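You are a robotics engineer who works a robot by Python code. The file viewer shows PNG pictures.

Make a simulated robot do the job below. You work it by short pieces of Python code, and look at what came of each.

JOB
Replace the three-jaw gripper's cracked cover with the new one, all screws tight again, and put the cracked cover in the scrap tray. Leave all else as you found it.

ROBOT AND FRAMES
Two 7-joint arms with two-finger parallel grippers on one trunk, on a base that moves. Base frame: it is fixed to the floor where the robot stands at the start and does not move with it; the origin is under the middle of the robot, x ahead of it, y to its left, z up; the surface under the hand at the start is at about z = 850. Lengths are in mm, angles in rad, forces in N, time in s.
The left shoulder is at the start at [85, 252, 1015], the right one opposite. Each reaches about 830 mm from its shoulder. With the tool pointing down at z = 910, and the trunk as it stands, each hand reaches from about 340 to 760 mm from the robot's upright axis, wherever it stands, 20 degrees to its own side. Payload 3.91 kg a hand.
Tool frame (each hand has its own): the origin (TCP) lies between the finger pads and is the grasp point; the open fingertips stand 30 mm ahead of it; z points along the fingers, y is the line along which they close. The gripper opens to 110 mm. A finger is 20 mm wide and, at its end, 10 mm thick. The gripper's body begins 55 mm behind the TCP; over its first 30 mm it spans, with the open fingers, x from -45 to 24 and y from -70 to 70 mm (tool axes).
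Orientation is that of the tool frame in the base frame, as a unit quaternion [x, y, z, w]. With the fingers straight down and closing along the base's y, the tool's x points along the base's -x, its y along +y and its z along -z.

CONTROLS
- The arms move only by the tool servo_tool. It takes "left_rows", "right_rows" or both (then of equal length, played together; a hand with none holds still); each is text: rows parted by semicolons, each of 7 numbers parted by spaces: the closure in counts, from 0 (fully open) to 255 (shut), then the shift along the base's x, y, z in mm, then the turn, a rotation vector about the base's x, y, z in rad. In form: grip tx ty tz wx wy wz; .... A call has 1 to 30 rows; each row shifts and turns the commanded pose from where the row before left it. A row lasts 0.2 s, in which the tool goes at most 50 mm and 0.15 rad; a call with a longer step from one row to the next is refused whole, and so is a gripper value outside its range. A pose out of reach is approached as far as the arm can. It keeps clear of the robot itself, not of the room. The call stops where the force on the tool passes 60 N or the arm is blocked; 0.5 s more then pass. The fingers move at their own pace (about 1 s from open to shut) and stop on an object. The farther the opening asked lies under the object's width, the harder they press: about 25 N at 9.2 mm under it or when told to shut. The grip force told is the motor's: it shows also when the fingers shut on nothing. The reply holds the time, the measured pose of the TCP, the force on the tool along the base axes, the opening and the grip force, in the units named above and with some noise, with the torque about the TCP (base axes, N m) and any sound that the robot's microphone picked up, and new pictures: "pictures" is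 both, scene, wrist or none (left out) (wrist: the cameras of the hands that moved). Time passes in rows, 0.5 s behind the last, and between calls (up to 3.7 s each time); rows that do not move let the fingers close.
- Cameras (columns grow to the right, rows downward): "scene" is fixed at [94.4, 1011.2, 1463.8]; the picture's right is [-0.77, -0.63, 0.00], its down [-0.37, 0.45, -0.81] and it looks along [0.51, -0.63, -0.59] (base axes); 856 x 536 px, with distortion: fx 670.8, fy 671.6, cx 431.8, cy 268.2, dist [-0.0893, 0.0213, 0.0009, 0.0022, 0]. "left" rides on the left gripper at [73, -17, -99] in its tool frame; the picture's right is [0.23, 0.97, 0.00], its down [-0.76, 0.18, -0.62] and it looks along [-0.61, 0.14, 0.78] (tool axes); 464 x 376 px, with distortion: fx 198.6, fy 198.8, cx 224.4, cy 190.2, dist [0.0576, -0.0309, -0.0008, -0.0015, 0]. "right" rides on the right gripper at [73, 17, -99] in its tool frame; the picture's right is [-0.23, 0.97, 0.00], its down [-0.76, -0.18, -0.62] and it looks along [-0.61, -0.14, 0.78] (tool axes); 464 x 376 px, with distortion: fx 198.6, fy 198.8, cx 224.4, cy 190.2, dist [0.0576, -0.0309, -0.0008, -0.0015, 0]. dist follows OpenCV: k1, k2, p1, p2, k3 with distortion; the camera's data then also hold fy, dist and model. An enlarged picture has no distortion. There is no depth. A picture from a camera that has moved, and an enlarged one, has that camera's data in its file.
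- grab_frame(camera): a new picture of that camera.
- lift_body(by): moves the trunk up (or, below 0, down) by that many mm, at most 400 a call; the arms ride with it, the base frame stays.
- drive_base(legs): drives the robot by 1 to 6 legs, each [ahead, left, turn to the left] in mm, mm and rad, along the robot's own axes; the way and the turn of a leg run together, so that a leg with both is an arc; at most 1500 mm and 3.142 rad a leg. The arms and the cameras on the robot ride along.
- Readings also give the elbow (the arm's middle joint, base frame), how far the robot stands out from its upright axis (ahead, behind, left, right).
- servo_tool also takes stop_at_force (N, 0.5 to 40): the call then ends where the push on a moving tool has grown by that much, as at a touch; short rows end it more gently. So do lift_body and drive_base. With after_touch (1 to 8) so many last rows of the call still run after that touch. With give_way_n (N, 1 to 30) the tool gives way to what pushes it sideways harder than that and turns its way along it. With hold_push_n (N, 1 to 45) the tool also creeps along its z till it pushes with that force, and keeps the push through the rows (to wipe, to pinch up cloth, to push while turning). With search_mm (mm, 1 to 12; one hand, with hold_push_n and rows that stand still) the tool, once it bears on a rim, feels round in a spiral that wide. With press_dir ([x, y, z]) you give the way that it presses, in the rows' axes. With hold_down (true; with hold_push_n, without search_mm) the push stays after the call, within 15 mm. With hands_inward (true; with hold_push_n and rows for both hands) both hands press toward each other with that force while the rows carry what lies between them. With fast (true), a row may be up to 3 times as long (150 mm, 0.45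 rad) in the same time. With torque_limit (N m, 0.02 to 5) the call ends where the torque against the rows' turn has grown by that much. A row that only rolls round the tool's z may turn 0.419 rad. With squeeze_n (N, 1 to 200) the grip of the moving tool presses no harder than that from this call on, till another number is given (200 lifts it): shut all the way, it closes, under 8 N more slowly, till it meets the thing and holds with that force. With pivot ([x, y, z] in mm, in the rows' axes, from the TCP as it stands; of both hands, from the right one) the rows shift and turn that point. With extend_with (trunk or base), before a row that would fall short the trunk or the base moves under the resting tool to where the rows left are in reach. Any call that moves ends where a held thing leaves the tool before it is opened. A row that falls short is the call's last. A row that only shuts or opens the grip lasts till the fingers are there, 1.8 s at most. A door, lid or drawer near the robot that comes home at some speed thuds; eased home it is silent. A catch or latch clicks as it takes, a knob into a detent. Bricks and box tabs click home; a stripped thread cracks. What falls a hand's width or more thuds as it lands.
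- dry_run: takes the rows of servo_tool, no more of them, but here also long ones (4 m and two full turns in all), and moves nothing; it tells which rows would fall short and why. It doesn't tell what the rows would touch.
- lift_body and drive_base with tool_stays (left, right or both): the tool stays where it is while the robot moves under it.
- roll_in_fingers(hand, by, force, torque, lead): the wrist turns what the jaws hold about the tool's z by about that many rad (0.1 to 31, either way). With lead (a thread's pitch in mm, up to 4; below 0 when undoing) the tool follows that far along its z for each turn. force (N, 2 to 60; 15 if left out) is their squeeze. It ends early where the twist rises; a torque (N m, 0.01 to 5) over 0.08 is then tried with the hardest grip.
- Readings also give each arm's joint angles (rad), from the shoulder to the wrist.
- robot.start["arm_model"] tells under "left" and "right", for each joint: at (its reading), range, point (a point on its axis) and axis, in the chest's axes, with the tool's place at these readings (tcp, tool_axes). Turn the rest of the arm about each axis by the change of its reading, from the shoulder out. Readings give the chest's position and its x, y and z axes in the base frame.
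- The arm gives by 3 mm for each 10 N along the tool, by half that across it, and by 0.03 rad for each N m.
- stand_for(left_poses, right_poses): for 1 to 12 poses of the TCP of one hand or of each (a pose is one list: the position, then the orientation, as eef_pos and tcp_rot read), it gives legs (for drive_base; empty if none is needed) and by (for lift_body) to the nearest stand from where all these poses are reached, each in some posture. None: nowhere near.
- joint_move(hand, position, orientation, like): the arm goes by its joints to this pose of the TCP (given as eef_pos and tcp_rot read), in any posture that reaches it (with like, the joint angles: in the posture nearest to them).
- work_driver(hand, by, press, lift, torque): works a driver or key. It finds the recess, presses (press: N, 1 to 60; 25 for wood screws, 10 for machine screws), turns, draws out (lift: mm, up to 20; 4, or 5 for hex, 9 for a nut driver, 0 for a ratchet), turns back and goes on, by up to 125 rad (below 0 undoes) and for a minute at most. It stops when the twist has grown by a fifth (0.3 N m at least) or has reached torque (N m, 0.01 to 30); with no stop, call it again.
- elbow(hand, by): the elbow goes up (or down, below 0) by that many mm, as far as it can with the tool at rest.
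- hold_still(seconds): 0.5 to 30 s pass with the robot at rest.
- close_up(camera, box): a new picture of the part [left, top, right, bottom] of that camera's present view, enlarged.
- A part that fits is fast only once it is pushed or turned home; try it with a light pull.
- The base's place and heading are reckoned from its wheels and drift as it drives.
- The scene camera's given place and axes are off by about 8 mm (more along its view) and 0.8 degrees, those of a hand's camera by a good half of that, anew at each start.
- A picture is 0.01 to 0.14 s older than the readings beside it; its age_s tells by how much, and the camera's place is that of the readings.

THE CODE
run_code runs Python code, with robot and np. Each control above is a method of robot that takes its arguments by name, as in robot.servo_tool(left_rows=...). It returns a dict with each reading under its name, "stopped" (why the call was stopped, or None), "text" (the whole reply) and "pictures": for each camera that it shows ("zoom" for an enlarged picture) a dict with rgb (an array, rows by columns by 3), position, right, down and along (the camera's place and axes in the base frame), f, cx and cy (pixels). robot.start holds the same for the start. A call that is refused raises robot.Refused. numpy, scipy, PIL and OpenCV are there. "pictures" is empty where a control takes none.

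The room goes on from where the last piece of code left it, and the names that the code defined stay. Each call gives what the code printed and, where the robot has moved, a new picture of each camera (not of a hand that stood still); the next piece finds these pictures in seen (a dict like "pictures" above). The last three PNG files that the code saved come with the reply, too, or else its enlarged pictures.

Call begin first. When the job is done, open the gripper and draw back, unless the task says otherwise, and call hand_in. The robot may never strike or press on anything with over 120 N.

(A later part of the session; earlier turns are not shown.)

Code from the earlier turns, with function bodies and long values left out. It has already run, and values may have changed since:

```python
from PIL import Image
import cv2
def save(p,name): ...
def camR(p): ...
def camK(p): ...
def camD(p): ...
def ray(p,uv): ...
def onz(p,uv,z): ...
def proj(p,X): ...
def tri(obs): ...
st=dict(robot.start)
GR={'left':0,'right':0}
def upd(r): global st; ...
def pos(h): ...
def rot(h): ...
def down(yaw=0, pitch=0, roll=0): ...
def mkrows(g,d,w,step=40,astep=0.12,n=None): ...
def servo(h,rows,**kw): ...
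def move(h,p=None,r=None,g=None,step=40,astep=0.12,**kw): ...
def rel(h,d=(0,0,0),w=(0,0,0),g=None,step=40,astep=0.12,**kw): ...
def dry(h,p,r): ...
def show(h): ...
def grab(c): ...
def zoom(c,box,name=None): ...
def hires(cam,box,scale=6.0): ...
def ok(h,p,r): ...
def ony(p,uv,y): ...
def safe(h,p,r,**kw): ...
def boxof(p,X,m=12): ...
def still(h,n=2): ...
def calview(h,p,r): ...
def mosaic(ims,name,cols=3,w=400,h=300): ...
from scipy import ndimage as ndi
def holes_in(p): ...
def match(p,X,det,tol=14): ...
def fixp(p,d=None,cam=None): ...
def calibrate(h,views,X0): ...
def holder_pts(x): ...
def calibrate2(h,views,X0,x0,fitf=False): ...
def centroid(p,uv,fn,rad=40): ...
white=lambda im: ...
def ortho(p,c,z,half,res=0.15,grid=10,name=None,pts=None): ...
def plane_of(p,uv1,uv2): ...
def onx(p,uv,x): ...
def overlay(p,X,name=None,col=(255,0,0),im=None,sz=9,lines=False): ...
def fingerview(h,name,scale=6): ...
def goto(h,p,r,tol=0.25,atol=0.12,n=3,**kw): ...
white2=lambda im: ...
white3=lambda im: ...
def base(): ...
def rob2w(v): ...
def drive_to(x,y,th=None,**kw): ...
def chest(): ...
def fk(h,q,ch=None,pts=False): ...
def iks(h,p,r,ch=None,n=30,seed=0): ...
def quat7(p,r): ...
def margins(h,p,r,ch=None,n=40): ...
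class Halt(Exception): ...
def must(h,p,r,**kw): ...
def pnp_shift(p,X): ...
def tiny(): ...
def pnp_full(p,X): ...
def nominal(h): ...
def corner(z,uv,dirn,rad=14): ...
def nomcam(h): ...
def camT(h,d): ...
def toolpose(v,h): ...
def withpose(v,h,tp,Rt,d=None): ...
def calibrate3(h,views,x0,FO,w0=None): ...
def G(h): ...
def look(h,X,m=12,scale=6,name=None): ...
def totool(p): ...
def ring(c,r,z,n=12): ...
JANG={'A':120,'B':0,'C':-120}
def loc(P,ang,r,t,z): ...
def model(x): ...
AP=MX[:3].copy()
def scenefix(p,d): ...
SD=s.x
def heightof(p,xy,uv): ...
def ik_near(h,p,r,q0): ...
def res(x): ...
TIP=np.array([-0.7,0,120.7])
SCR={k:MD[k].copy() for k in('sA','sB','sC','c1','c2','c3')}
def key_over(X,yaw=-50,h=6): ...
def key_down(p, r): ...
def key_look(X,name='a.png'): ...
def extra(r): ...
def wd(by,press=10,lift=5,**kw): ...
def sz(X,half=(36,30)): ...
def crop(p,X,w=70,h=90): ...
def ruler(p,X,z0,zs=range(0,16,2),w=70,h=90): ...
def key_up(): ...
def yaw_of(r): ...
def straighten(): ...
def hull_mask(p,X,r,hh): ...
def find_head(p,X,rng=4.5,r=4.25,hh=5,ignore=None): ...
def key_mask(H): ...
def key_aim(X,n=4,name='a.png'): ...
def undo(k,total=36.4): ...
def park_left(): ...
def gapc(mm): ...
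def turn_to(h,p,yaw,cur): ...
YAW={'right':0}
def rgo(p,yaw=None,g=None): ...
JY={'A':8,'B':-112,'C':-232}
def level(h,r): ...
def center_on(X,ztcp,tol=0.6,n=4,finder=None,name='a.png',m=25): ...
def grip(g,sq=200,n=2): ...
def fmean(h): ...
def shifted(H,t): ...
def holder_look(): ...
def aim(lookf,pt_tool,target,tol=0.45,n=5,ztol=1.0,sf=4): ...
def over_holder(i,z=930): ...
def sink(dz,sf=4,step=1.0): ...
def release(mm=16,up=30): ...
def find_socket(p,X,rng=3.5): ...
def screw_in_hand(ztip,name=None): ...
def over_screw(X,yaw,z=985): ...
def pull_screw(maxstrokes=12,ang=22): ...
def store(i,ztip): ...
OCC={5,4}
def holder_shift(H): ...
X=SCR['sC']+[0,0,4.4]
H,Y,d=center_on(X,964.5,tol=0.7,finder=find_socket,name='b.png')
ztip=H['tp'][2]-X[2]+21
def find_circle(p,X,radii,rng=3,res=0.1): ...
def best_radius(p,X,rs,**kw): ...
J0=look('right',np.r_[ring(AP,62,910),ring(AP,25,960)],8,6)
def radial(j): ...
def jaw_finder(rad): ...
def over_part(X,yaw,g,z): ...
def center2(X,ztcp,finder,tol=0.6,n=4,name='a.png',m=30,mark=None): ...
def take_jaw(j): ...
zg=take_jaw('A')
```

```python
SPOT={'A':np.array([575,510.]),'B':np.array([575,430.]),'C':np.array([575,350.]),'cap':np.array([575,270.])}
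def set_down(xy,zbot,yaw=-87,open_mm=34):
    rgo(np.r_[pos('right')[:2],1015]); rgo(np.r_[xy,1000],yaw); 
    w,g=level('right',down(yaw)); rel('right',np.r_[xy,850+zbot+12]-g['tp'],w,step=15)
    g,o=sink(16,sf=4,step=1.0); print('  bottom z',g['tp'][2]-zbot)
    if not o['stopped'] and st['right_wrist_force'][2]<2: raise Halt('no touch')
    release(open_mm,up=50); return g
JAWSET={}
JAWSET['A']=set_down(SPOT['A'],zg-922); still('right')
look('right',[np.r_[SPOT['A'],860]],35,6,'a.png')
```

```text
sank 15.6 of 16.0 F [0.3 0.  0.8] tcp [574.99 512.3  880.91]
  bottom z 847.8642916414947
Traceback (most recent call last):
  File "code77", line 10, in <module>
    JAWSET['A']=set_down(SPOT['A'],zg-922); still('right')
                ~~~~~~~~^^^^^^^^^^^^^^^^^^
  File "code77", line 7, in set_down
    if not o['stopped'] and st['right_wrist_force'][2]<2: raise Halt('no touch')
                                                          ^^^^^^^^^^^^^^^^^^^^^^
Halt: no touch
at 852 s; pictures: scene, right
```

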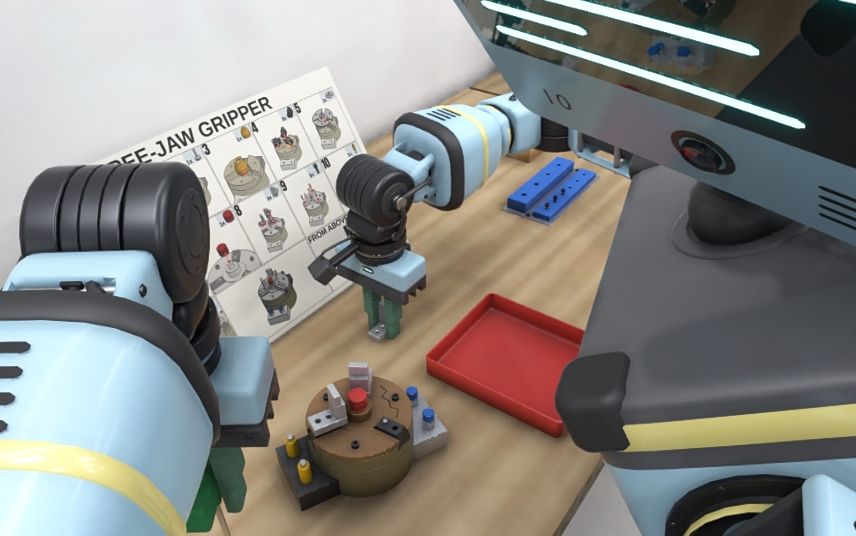

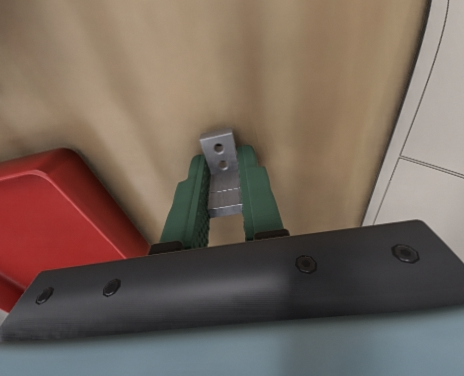

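```python
g,o=sink(5,sf=4,step=0.7); print('bottom',g['tp'][2]-(zg-922))
Hq=look('right',[np.r_[SPOT['A'],860]],35,6,'a.png')
if o['stopped'] or st['right_wrist_force'][2]>2:
    JAWSET['A']=g; release(34,up=50); still('right'); look('right',[np.r_[SPOT['A'],860]],35,6,'b.png')
```

```text
STOPPED: stopped in row 3 (right hand): the force on the tool changed by as much as was asked; the commanded pose now lies on the row's line, as far along as the tool got
  sank -0.0 of 5.0 F [-0.7  0.   0.4] tcp [575.07 512.4  880.93]
bottom 847.8769543546473
at 857 s; pictures: scene, right, a.png, b.png
```

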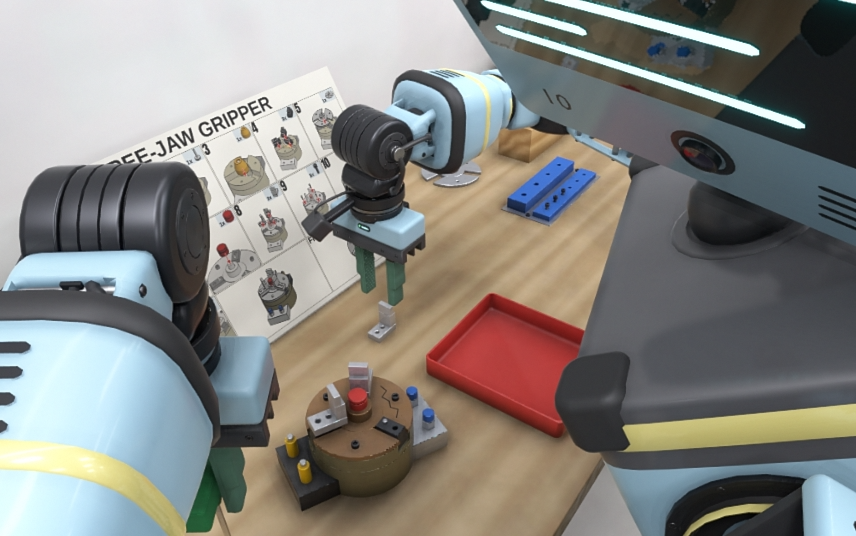

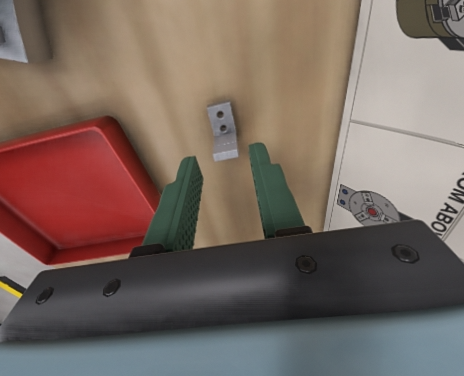

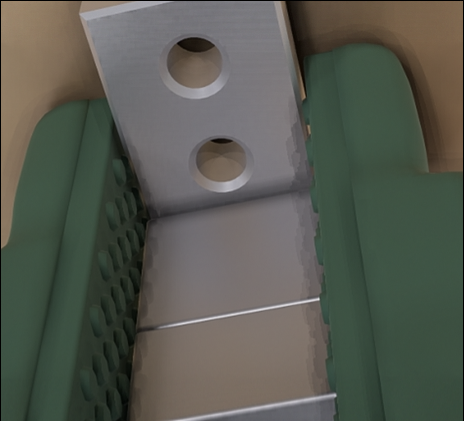

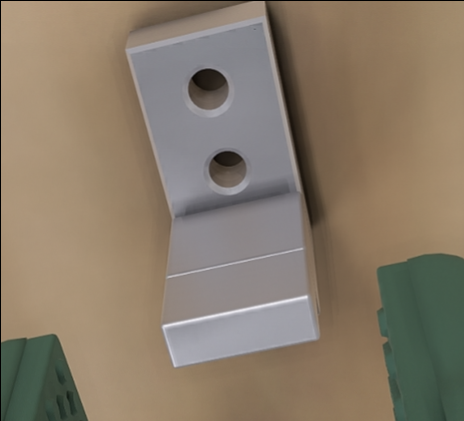

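```python
def set_down(xy,zbot,yaw=-87,open_mm=34):
    rgo(np.r_[pos('right')[:2],1015]); rgo(np.r_[xy,1000],yaw); 
    w,g=level('right',down(yaw)); rel('right',np.r_[xy,848+zbot+8]-g['tp'],w,step=15)
    g,o=sink(14,sf=4,step=0.8); print('  bottom z',g['tp'][2]-zbot)
    if not o['stopped'] and st['right_wrist_force'][2]<2: raise Halt('no touch')
    release(open_mm,up=50); return g
zg=take_jaw('B'); JAWSET['B']=set_down(SPOT['B'],zg-922); still('right')
look('right',[np.r_[SPOT['B'],860]],35,6,'b.png');
```

```text
off [  1.71  -0.06 -20.08] score 0.45
 off [-0.48 -0.32 -0.2 ] score 0.47
 gap 19.8 F [-0.3 -0.2  0.7]
[-1.  -0.1 -0.3]
STOPPED: stopped in row 9 (right hand): the force on the tool changed by as much as was asked; the commanded pose now lies on the row's line, as far along as the tool got
  sank 3.5 of 14.0 F [ 0.3 -0.1 -0.3] tcp [574.64 430.06 883.03]
  bottom z 850.3264827281827
at 879 s; pictures: scene, right, a.png, b.png
```

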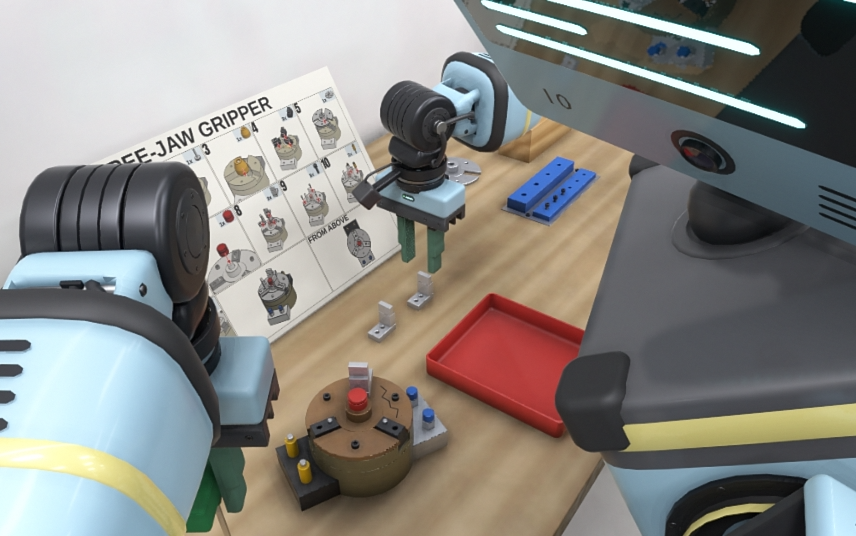

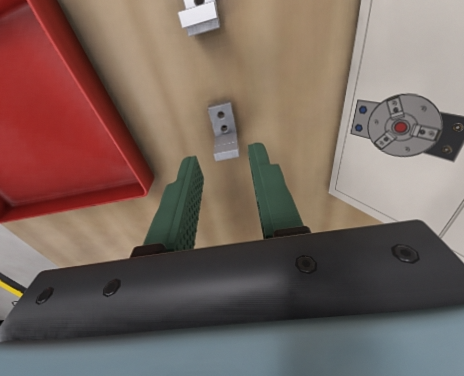

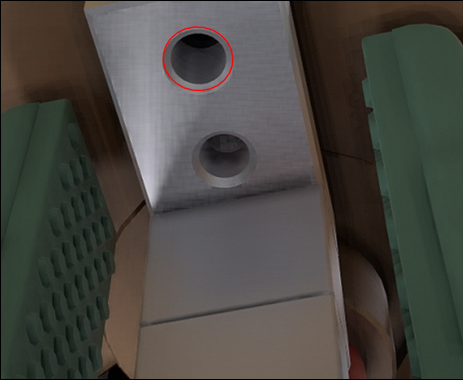

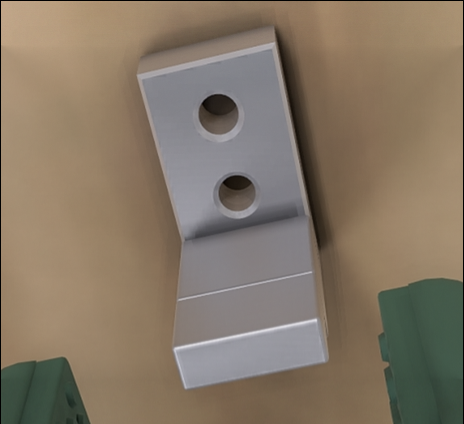

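```python
rgo(np.r_[pos('right')[:2],1015]); rgo([520,560,1015],-170)
zg=take_jaw('C'); JAWSET['C']=set_down(SPOT['C'],zg-922); still('right')
rgo(np.r_[pos('right')[:2],1000]); rgo([455,681,1000],-52,g=0); still('right')
B0=look('right',np.r_[ring(AP,62,910),ring(AP,15,950)],8,5,'a.png')
Sa3=scenefix(hires('scene',[290,362,432,451],6),SD); save(Sa3,'b.png')
```

```text
off [ -1.55   0.91 -19.81] score 0.60
 off [ 0.33 -0.29  0.44] score 0.48
 gap 19.5 F [-0.4 -0.4 -0.1]
[ 0.   0.  -0.6]
STOPPED: stopped in row 15 (right hand): the force on the tool changed by as much as was asked; the commanded pose now lies on the row's line, as far along as the tool got
  sank 7.7 of 14.0 F [-0.2 -0.1  0.1] tcp [573.97 351.72 881.77]
  bottom z 849.7114369707291
at 914 s; pictures: scene, right, a.png, b.png
```

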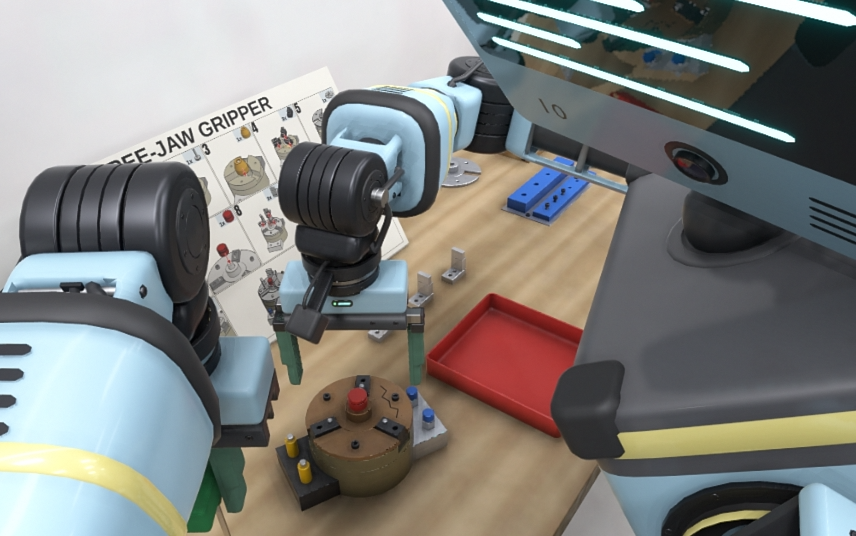

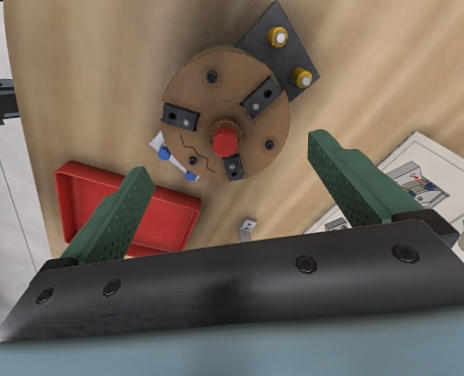

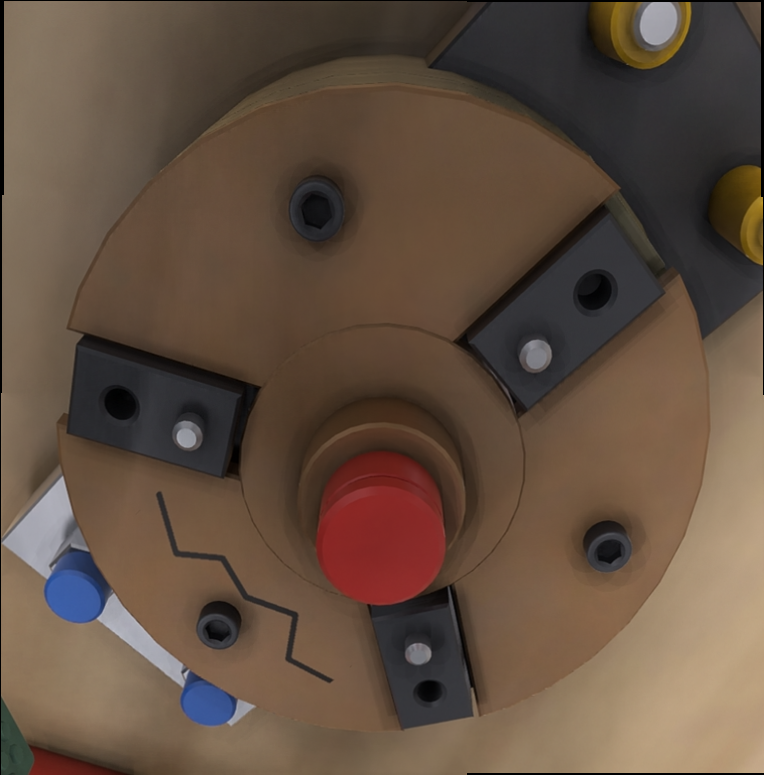

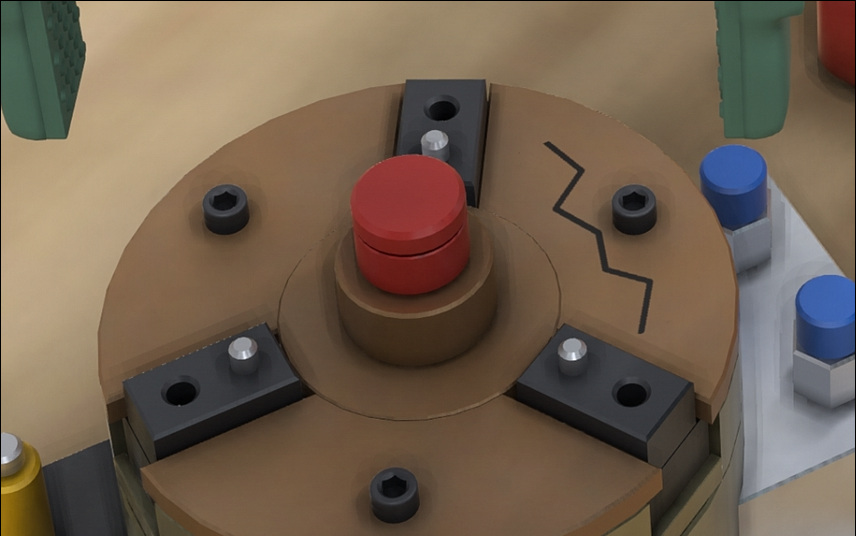

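```python
XC=np.r_[AP[:2],946.0]
print(best_radius(B0,XC,np.arange(8,11,0.15)))
GR['right']=gapc(32); servo('right',['%d 0 0 0 0 0 0'%GR['right']]*2)
capf=lambda H,X: find_circle(H,X,[9.0],rng=3)
H,Y,d=center2(XC,963.5,capf,mark=lambda Y:ring(Y,9,946,36))
grip(255,200); print(' gap',st['right_finger_gap'],'F',fmean('right'))
zcap=G('right')['tp'][2]
o=rel('right',[0,0,8],step=1.0,stop_at_force=10); print(fmean('right'),G('right')['tp'][2]-zcap,o['text'][-300:])
save(sz(XC),'b.png')
```

```text
[(np.float64(10.100000000000005), array([455.27, 681.11, 946.  ]), np.float32(0.6413095)), (np.float64(9.950000000000005), array([455.22, 681.06, 946.  ]), np.float32(0.6315801)), (np.float64(10.250000000000005), array([455.12, 681.26, 946.  ]), np.float32(0.48705962))]
 off [  0.14   0.07 -36.46] score 0.35
 off [-0.39 -2.25  0.28] score 0.40
 off [0.24 0.43 2.02] score 0.49
 off [-0.31 -0.01 -0.64] score 0.47
 gap 19.1 F [-0.7  1.2 -0.2]
[-0.7 -0.3  0.7] 8.238599595607297 ut the tool's z of: [3.316, -2.618]
trunk travel left (down, up): [-370.0, 145.0]
robot x, y, heading: [54.4, 538.4, 0.3]
stands out: [490.0, 302.0, 564.0, 343.0]
chest position: [102.3, 555.6, 1111.5]
chest axes: [[0.8312, 0.2552, -0.4939], [-0.2935, 0.956, 0.0], [0.4721, 0.145, 0.8695]]
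heard: pop
at 924 s; pictures: scene, right, a.png, b.png
```

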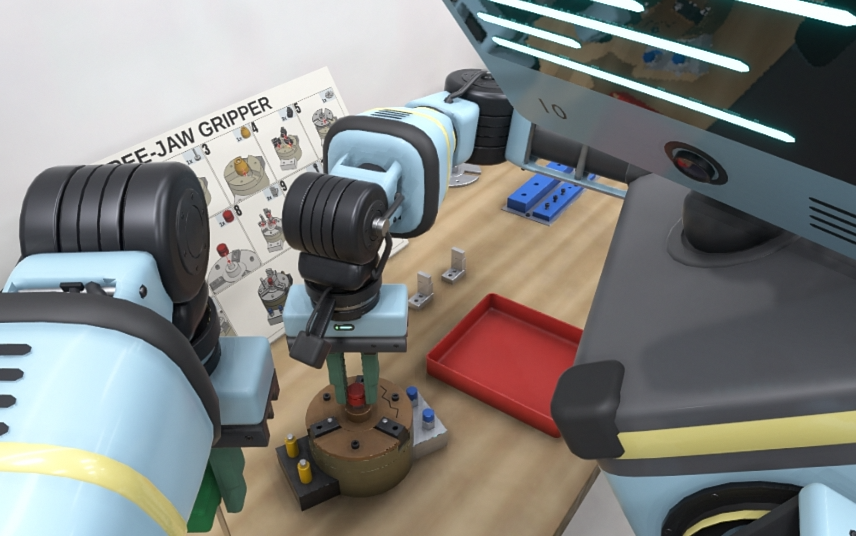

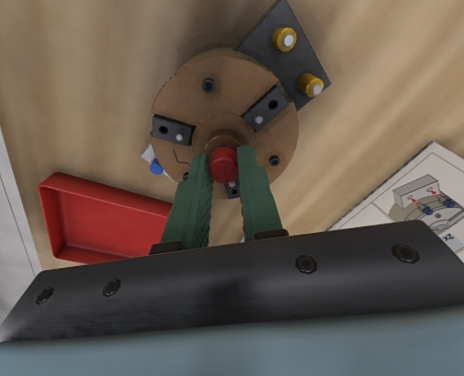

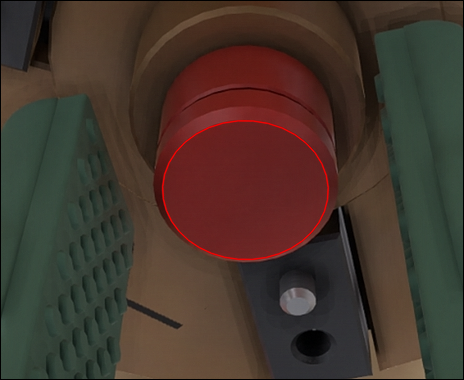

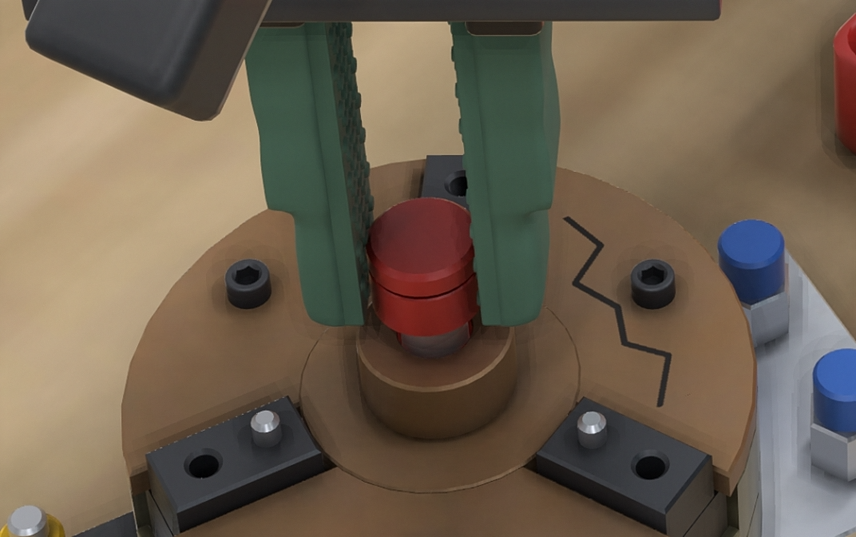

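```python
def upd(r):
    for k,v in r.items():
        if k!='pictures': st[k]=v
    if r.get('stopped'): print('STOPPED:',r['stopped'][:95])
    for l in r.get('text','').split('\n'):
        if l.startswith('heard'): print('  >>',l)
    return r
o=rel('right',[0,0,14],step=2,stop_at_force=8)
if o['stopped']: raise Halt('caught')
rel('right',[0,0,25],step=10); still('right'); Hcap=look('right',[pos('right')+[0,0,-25]],30,6); save(sz(XC+[0,0,15]),'a.png')
CAPSET=set_down(SPOT['cap'],zcap-931); still('right'); look('right',[np.r_[SPOT['cap'],860]],30,6,'b.png'); print(zcap)
```

```text
STOPPED: stopped in row 15 (right hand): the force on the tool changed by as much as was asked; the comm
  sank 10.7 of 14.0 F [-0.4  0.4 -0.3] tcp [574.67 270.46 881.28]
  bottom z 848.2795722779182
964.0040258682958
at 940 s; pictures: scene, right, a.png, b.png
```

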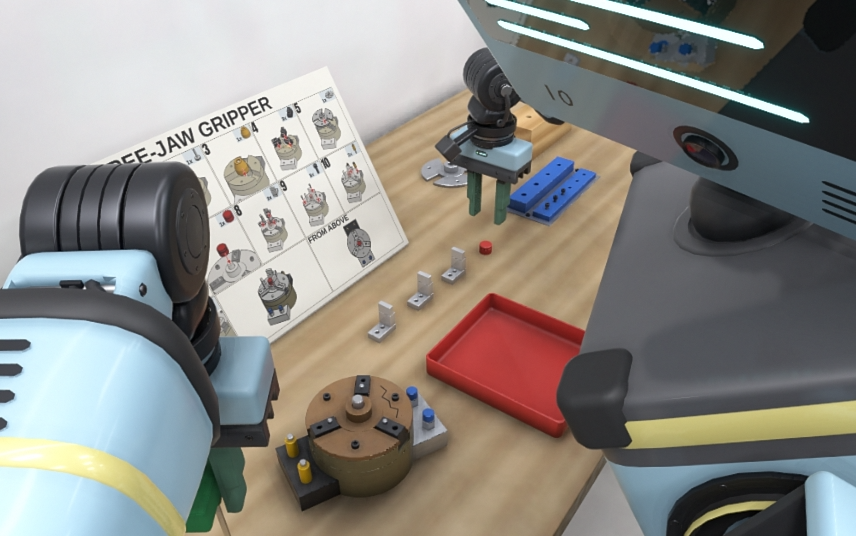

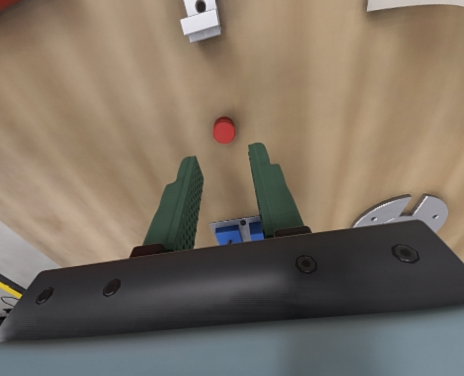

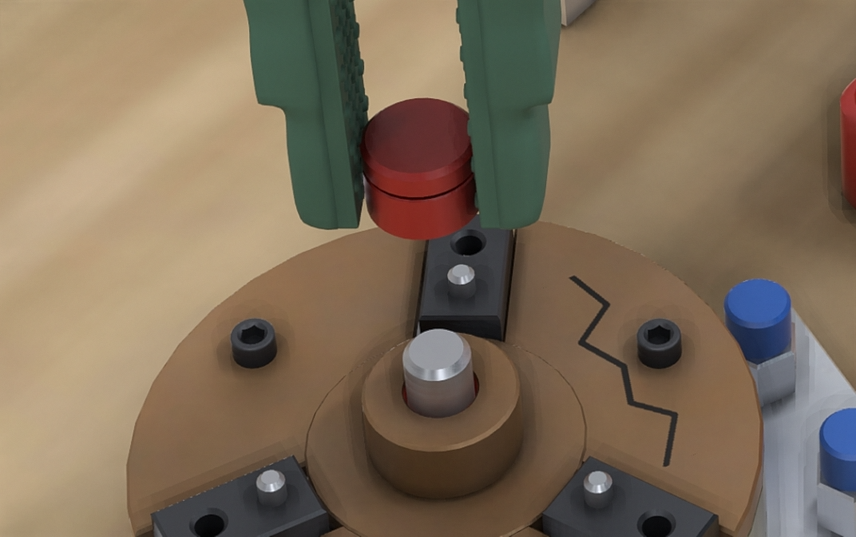

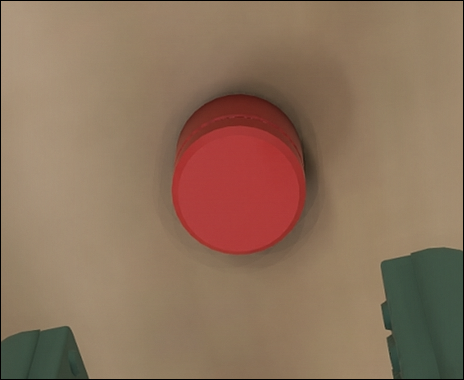

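```python
def park_right():
    rgo(np.r_[pos('right')[:2],1012]); rgo([490,390,1012],-40)
park_right()
def key_to(X,h=6):
    if pos('left')[1]>800: must('left',[440,760,1105],down(-50))
    r=down(-50); p=np.array(X)+[0,0,h]-r.apply(TIP)
    if pos('left')[2]<1085: must('left',np.r_[pos('left')[:2],1100],rot('left'))
    must('left',np.r_[p[:2],1100],r); still('left'); key_down(p,r)
    return key_aim(X)
d,sc=key_to(SCR['c1'])
if np.hypot(*d[:2])<1.3 and sc>0.3:
    ims=[ruler(sz(SCR['c1']),SCR['c1'],921.8)]; done=0
    for i in range(2):
        r=wd(-(25-done)); done+=abs(r['turned']); ims.append(ruler(sz(SCR['c1']),SCR['c1'],921.8)); straighten()
        if r['stopped'] or done>24: break
    print(done/2/np.pi); Image.fromarray(cv2.resize(np.hstack(ims),None,fx=2,fy=2,interpolation=cv2.INTER_CUBIC)).save('b.png')
```

```text
aim: offset [ 3.26 -0.9  -6.68] score 0.58
 aim: offset [-0.6   0.41 -5.56] score 0.46
 aim: offset [-0.56  0.29 -5.66] score 0.46
time_s: 1007.5 | turned: -1.239
 tip [440.3  640.95 922.9 ] lean [-0.29 -0.18] F [0.3, -0.3, -0.5] T [0.01, -0.01, 0.04] q7 2.41
time_s: 1060.1 | turned: -19.059
 tip [438.36 641.85 925.3 ] lean [-0.64 -0.25] F [-1.0, -0.1, 0.2] T [0.02, -0.02, -0.03] q7 2.072
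3.230527034879292
at 1060 s; pictures: scene, right, left, a.png, b.png
```

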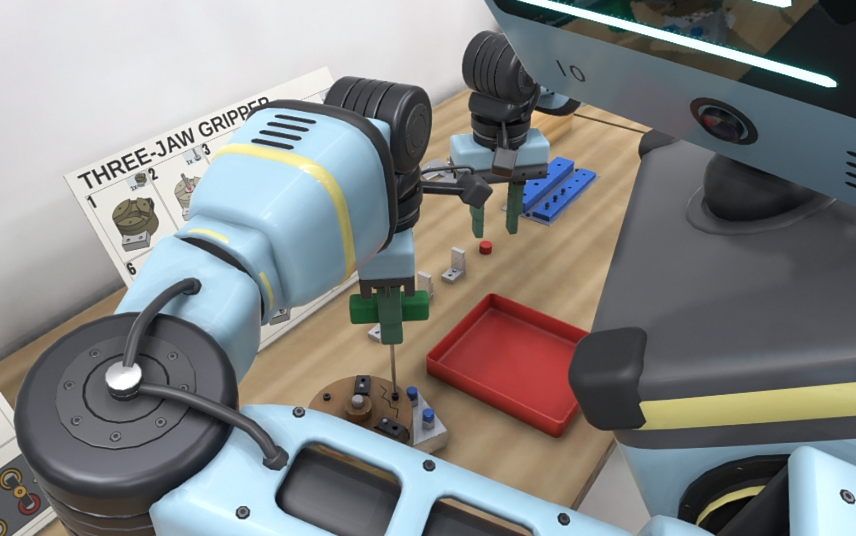

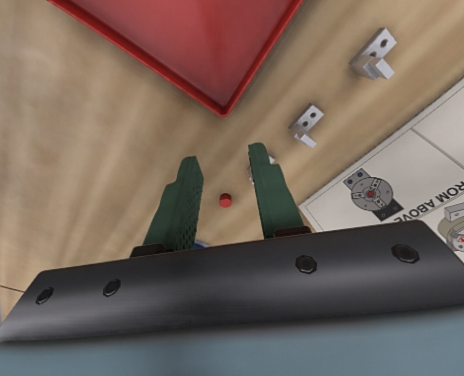

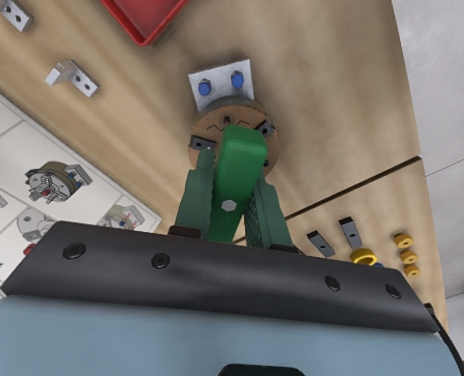

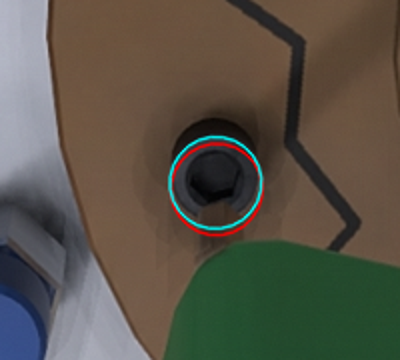

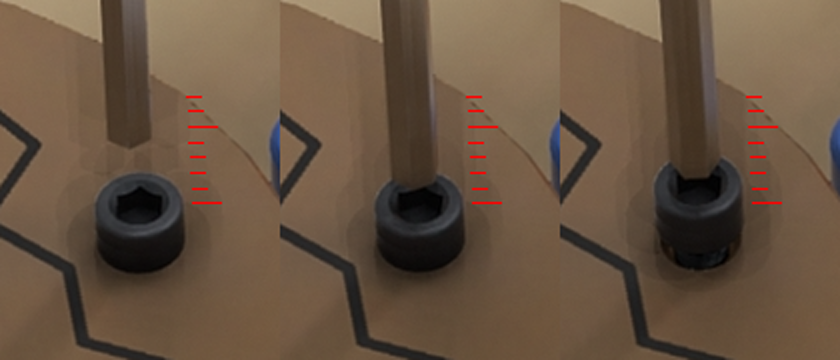

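```python
ims=[]
for by in (-9.4,-6.3,-6.3):
    r=wd(by); done+=abs(r['turned']); ims.append(ruler(sz(SCR['c1']),SCR['c1'],921.8)); straighten(); print(done/2/np.pi)
    if r['stopped']: break
Image.fromarray(cv2.resize(np.hstack(ims),None,fx=2,fy=2,interpolation=cv2.INTER_CUBIC)).save('b.png')
```

```text
time_s: 1089.0 | turned: -9.372
 tip [438.93 640.49 921.6 ] lean [-0.68 -0.12] F [-0.6, -0.5, -1.0] T [-0.06, 0.01, -0.01] q7 1.682
4.722127161536535
time_s: 1106.8 | turned: -6.266
 tip [439.02 640.44 921.3 ] lean [-0.79 -0.17] F [0.3, -1.4, 0.1] T [-0.03, 0.07, 0.0] q7 1.442
5.719392034950351
STOPPED: the bit has found no recess
time_s: 1170.3 | turned: 0.0 | stopped: the bit has found no recess
 tip [439.87 642.4  921.7 ] lean [0.37 0.27] F [0.4, 0.1, -1.0] T [-0.03, 0.0, 0.01] q7 -0.513
5.719392034950351
at 1170 s; pictures: scene, left, b.png
```

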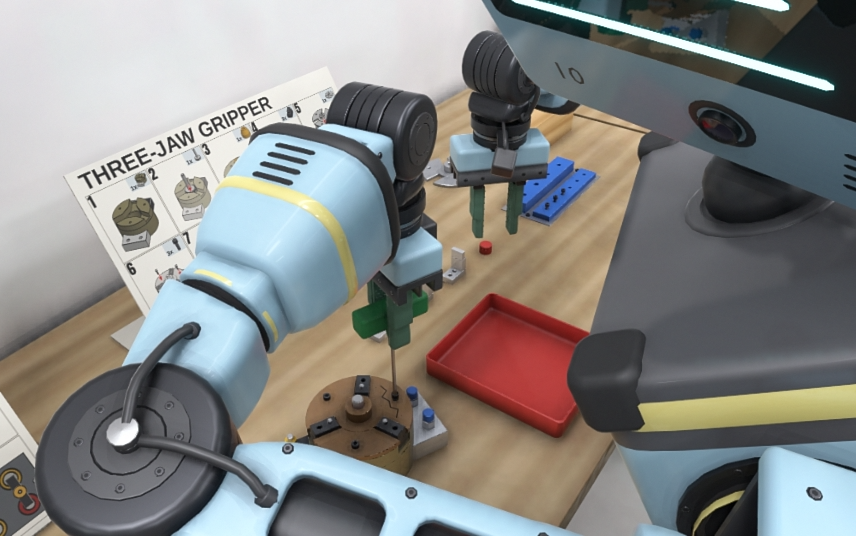

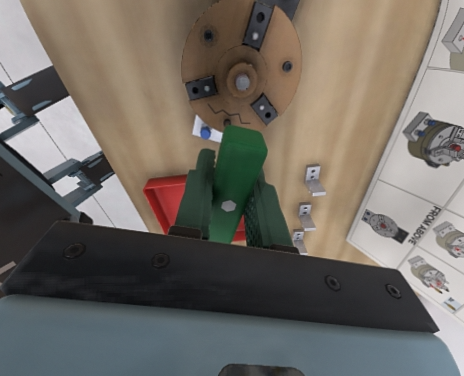

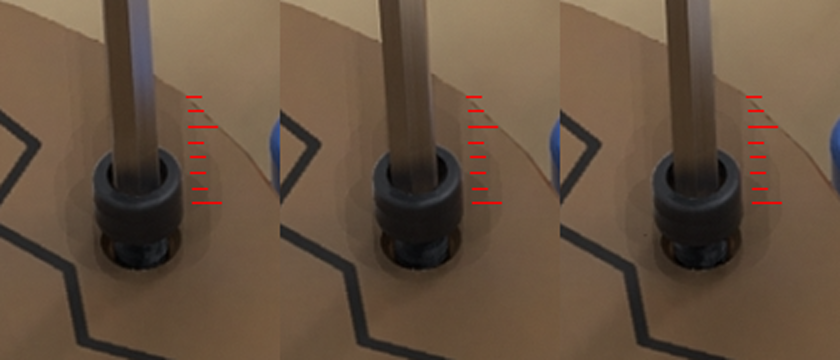

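```python
def key_out(k,z0):
    rel('left',[0,0,9],step=2); still('left'); return ruler(sz(SCR[k]),SCR[k],z0)
def strip(ims,name='b.png'): Image.fromarray(cv2.resize(np.hstack(ims),None,fx=2,fy=2,interpolation=cv2.INTER_CUBIC)).save(name)
im=key_out('c1',921.8); strip([im])
```

```text
at 1172 s; pictures: scene, left, b.png
```

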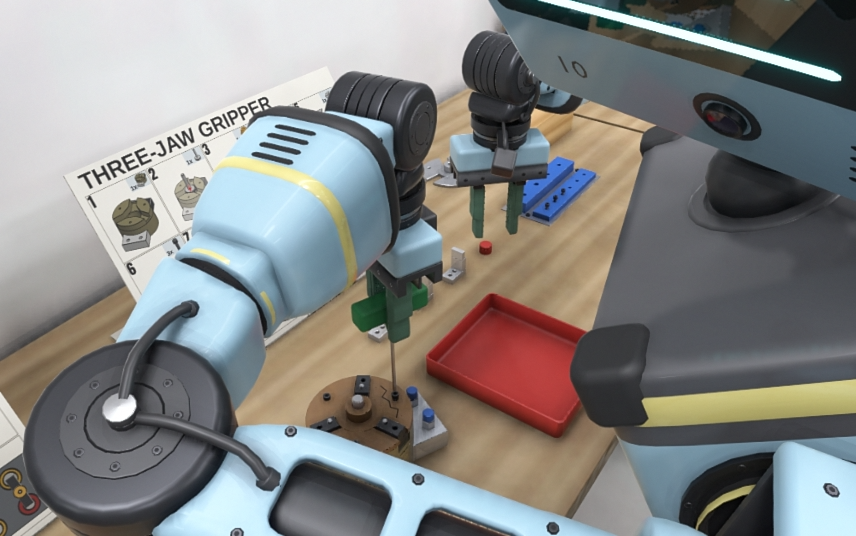

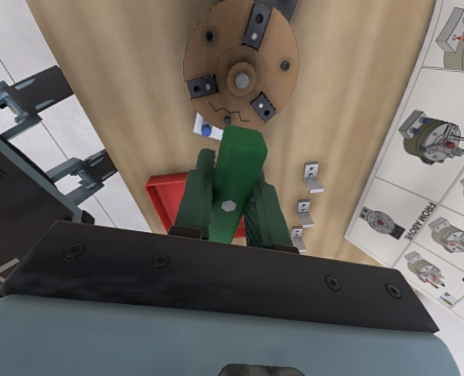

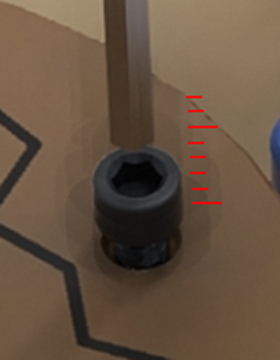

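```python
d,sc=key_to(SCR['c3'])
if np.hypot(*d[:2])<1.3 and sc>0.3:
    undo('c3',30.8); im=key_out('c3',921.8); H=look('left',[SCR['c3']],22,6); strip([im,H['rgb'][100:280,160:300]])
```

```text
aim: offset [ 1.98  0.5  -4.93] score 0.47
 aim: offset [ 0.73 -0.94 -5.91] score 0.46
 aim: offset [-0.62  0.68 -5.44] score 0.47
 aim: offset [-0.91 -0.59 -5.21] score 0.45
time_s: 1242.1 | turned: -4.939
 tip [498.03 686.73 922.9 ] lean [ 0.02 -0.67] F [0.6, 0.1, -0.4] T [0.02, 0.0, -0.01] q7 2.25
time_s: 1287.2 | turned: -15.917
 tip [498.36 686.16 926.4 ] lean [-0.39 -0.54] F [0.0, -0.1, -0.8] T [0.0, -0.01, 0.03] q7 1.904
time_s: 1322.9 | turned: -9.913
 tip [499.59 688.14 921.51] lean [0.89 0.26] F [-0.9, 0.3, -0.3] T [-0.02, 0.01, -0.01] q7 -1.192
turns 4.8970384439945285
at 1325 s; pictures: scene, left, a.png, b.png
```

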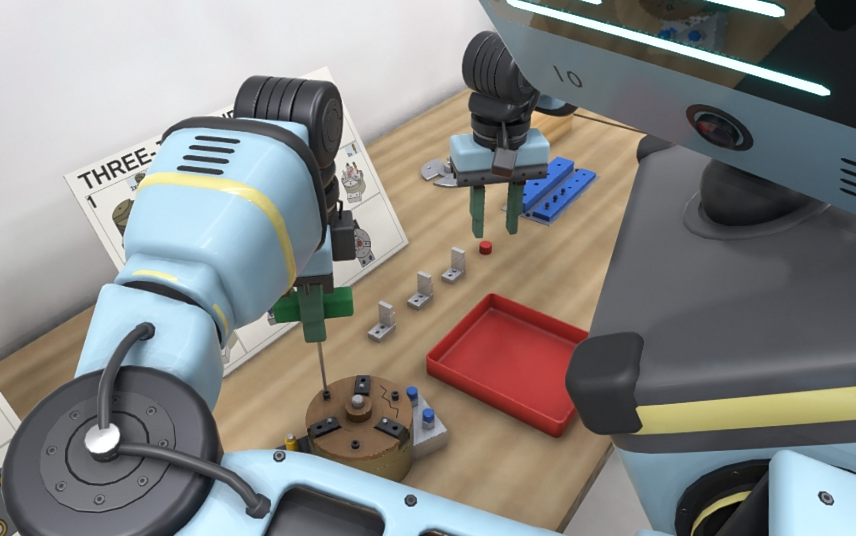

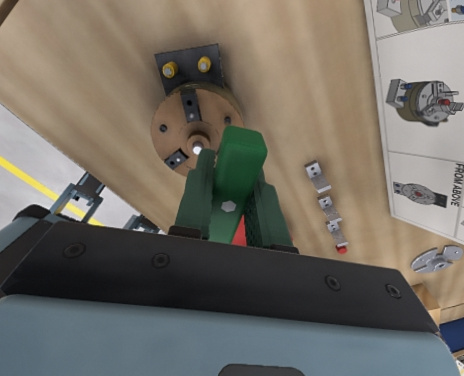

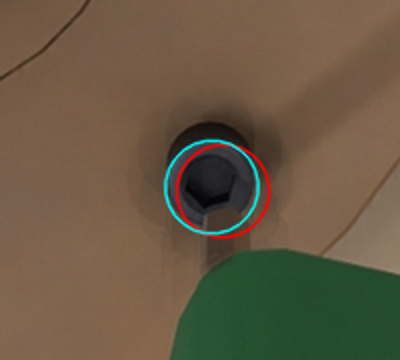

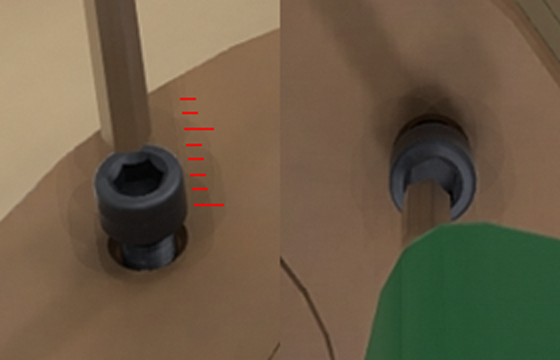

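```python
def key_aim(X,n=5,name='a.png',tol=0.8):
    for i in range(n):
        H=look('left',[X,pos('left')+rot('left').apply(TIP)],22,6)
        Y,sc=find_head(H,X,ignore=key_mask(H)); tip=H['tp']+H['tq'].apply(TIP); d=Y-tip
        print(' aim: offset',d,'score %.2f'%sc)
        if np.hypot(d[0],d[1])<tol or i==n-1: break
        rel('left',[d[0]*0.7,d[1]*0.7,0]); still('left')
    im=H['rgb'].copy(); overlay(H,ring(tip,4.25,X[2],24),im=im,lines=True); overlay(H,ring(Y,4.25,X[2],24),im=im,col=(0,255,255),lines=True)
    if name: Image.fromarray(im[90:270,130:330]).save(name)
    return d,sc
d,sc=key_to(SCR['c2'])
if np.hypot(*d[:2])<1.3 and sc>0.3:
    undo('c2',30.8); im=key_out('c2',921.8); H=look('left',[SCR['c2']],22,6); strip([im,H['rgb'][100:280,160:300]])
```

```text
aim: offset [ 2.92  0.94 -5.66] score 0.44
 aim: offset [ 0.93  0.29 -6.08] score 0.49
 aim: offset [ 0.25 -0.33 -6.15] score 0.48
time_s: 1397.3 | turned: -0.89
 tip [429.81 714.36 923.73] lean [-0.87 -1.45] F [0.5, 1.0, 0.0] T [0.04, 0.0, -0.02] q7 2.295
STOPPED: the bit has found no recess
time_s: 1460.7 | turned: 0.0 | stopped: the bit has found no recess
 tip [429.18 720.99 920.73] lean [-0.8   1.49] F [1.2, 1.1, 0.5] T [0.05, -0.08, 0.01] q7 0.098
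turns 0.14164789935178684
at 1463 s; pictures: scene, left, a.png, b.png
```

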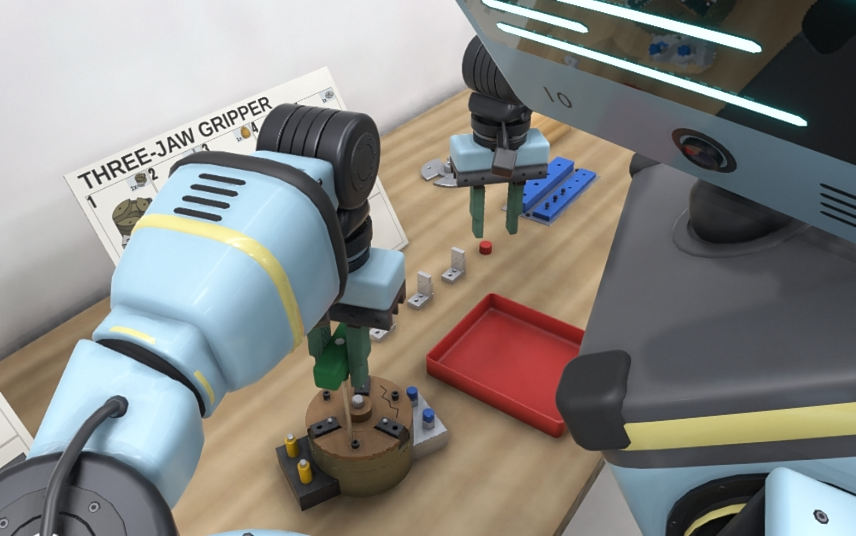

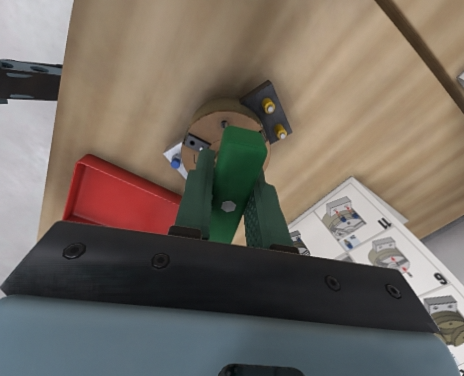

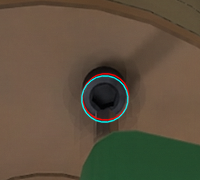

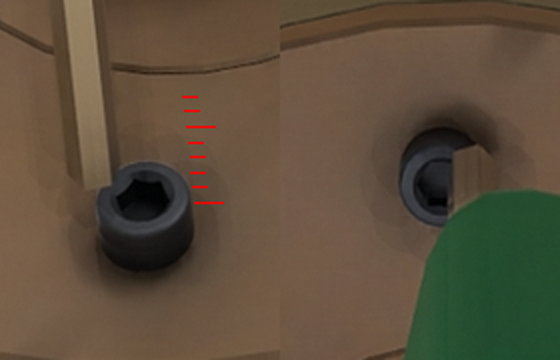

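```python
must('left',np.r_[pos('left')[:2],1100],down(-50)); must('left',[410,830,1100],down(0))
KV=[];ims=[]
for yaw in (0,-90):
    must('left',[410,830,1100],down(yaw)); still('left')
    tipw=pos('left')+rot('left').apply([0,0,113])
    kl=look('left',[tipw],10,6)
    z=sz(tipw+[0,0,20]); im=overlay(z,kl['tp']+kl['tq'].apply([TIP,TIP-[0,0,60]]),lines=True)
    KV.append((kl,z)); ims.append(im[:,300:600])
Image.fromarray(np.hstack(ims)).save('a.png')
kk=look('left',[pos('left')+rot('left').apply([0,0,-10])],10,6)
im=overlay(totool(KV[0][0]),[TIP])
Image.fromarray(np.hstack([cv2.resize(im[130:250,170:290],(380,380),interpolation=cv2.INTER_CUBIC),kk['rgb'][:380]])).save('b.png')
m=centroid(kk,(232,200),white3); print(onz(totool(kk),m,-10.3))
```

```text
[ -0.07  -1.07 -10.3 ]
at 1470 s; pictures: scene, left, a.png, b.png
```

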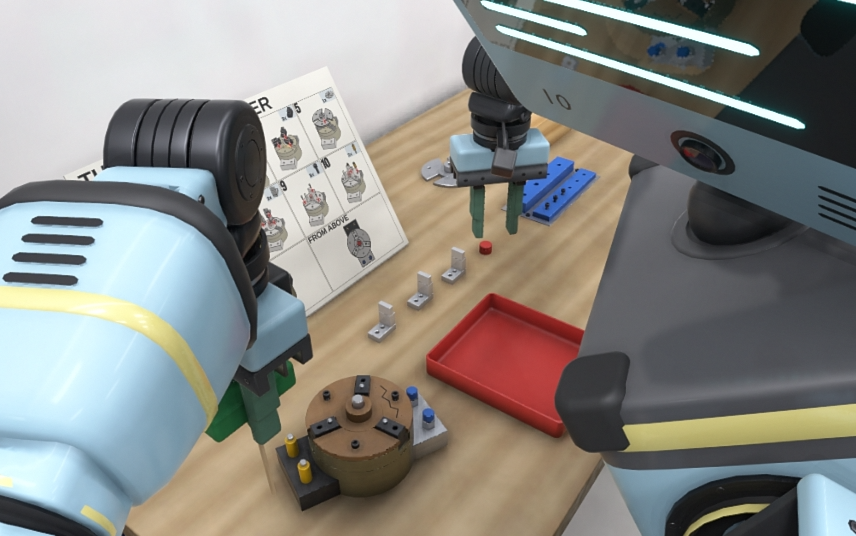

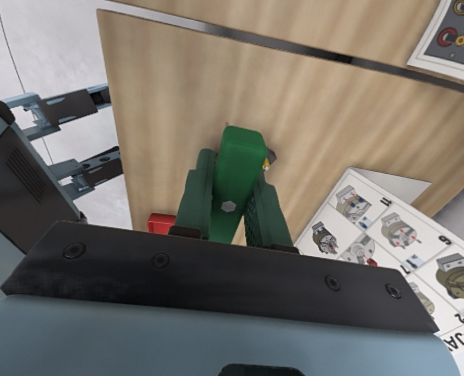

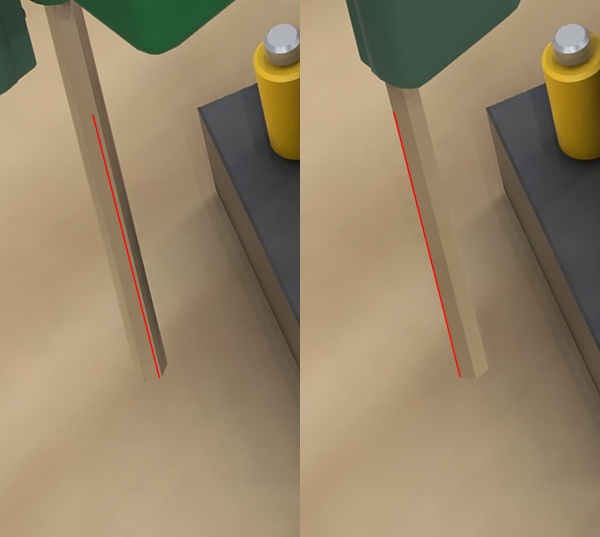

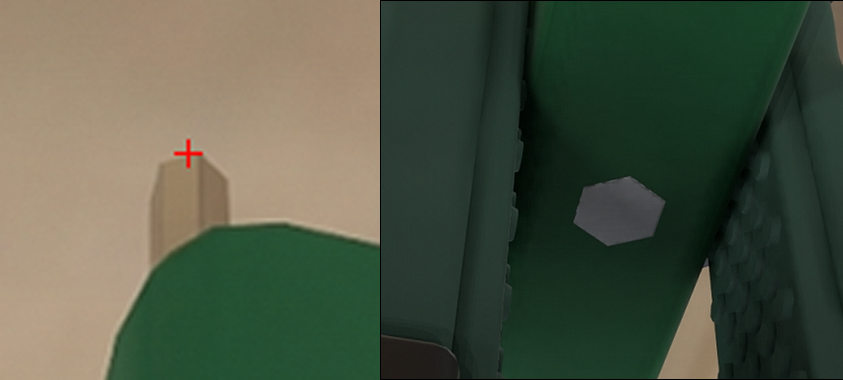

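```python
def tip_pic(name='b.png'):
    kl=look('left',[pos('left')+rot('left').apply([0,0,118])],10,6); Ht=totool(kl)
    im=cv2.resize(kl['rgb'],None,fx=3,fy=3,interpolation=cv2.INTER_CUBIC); c=proj(Ht,[0,0,120.5])[0]*3+1
    for x in range(-4,7):
        u=proj(Ht,[x,0,120.5])[0]*3+1; cv2.line(im,(int(u[0])+55,int(round(u[1]))),(int(u[0])+(80 if x==0 else 68),int(round(u[1]))),(255,0,0),1); cv2.putText(im,str(x),(int(u[0])+84,int(u[1])+4),0,0.35,(255,0,0))
    u=proj(Ht,[[6,0,120.5],[-4,0,120.5]])*3+1; cv2.line(im,tuple(int(v) for v in u[0]),tuple(int(v) for v in u[1]),(0,255,255),1)
    im=im[int(c[1])-130:int(c[1])+130,int(c[0])-110:int(c[0])+130]
    if name: Image.fromarray(im).save(name)
    return im
must('left',[370,825,1090],down(0)); must('left',[370,825,982],down(0)); still('left'); im0=tip_pic(None)
o=servo('left',mkrows(255,[0,0,-16],[0,0,0],step=0.8),stop_at_force=5); print('touch z',G('left')['tp'][2],fmean('left'))
rel('left',[0,0,-2.5]); print(fmean('left'))
for i in range(3):
    rel('left',[1.5,0,0]); print(fmean('left'),st['left_ft_torque'])
rel('left',[0,0,14],step=4); still('left'); im1=tip_pic(None); Image.fromarray(np.hstack([im0,im1])).save('b.png')
```

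```text
STOPPED: stopped in row 20 (left hand): the force on the tool changed by as much as was asked; the comma
touch z 967.4426517051843 [-0.3 -0.1  0.2]
[-0.6  1.   5.1]
[-2.6  0.3  5.1] [0.1, 0.26, 0.04]
[-3.4  0.7  5.9] [0.04, 0.37, -0.04]
[-3.8  0.4  5.1] [0.03, 0.43, -0.02]
at 1486 s; pictures: scene, left, b.png
```

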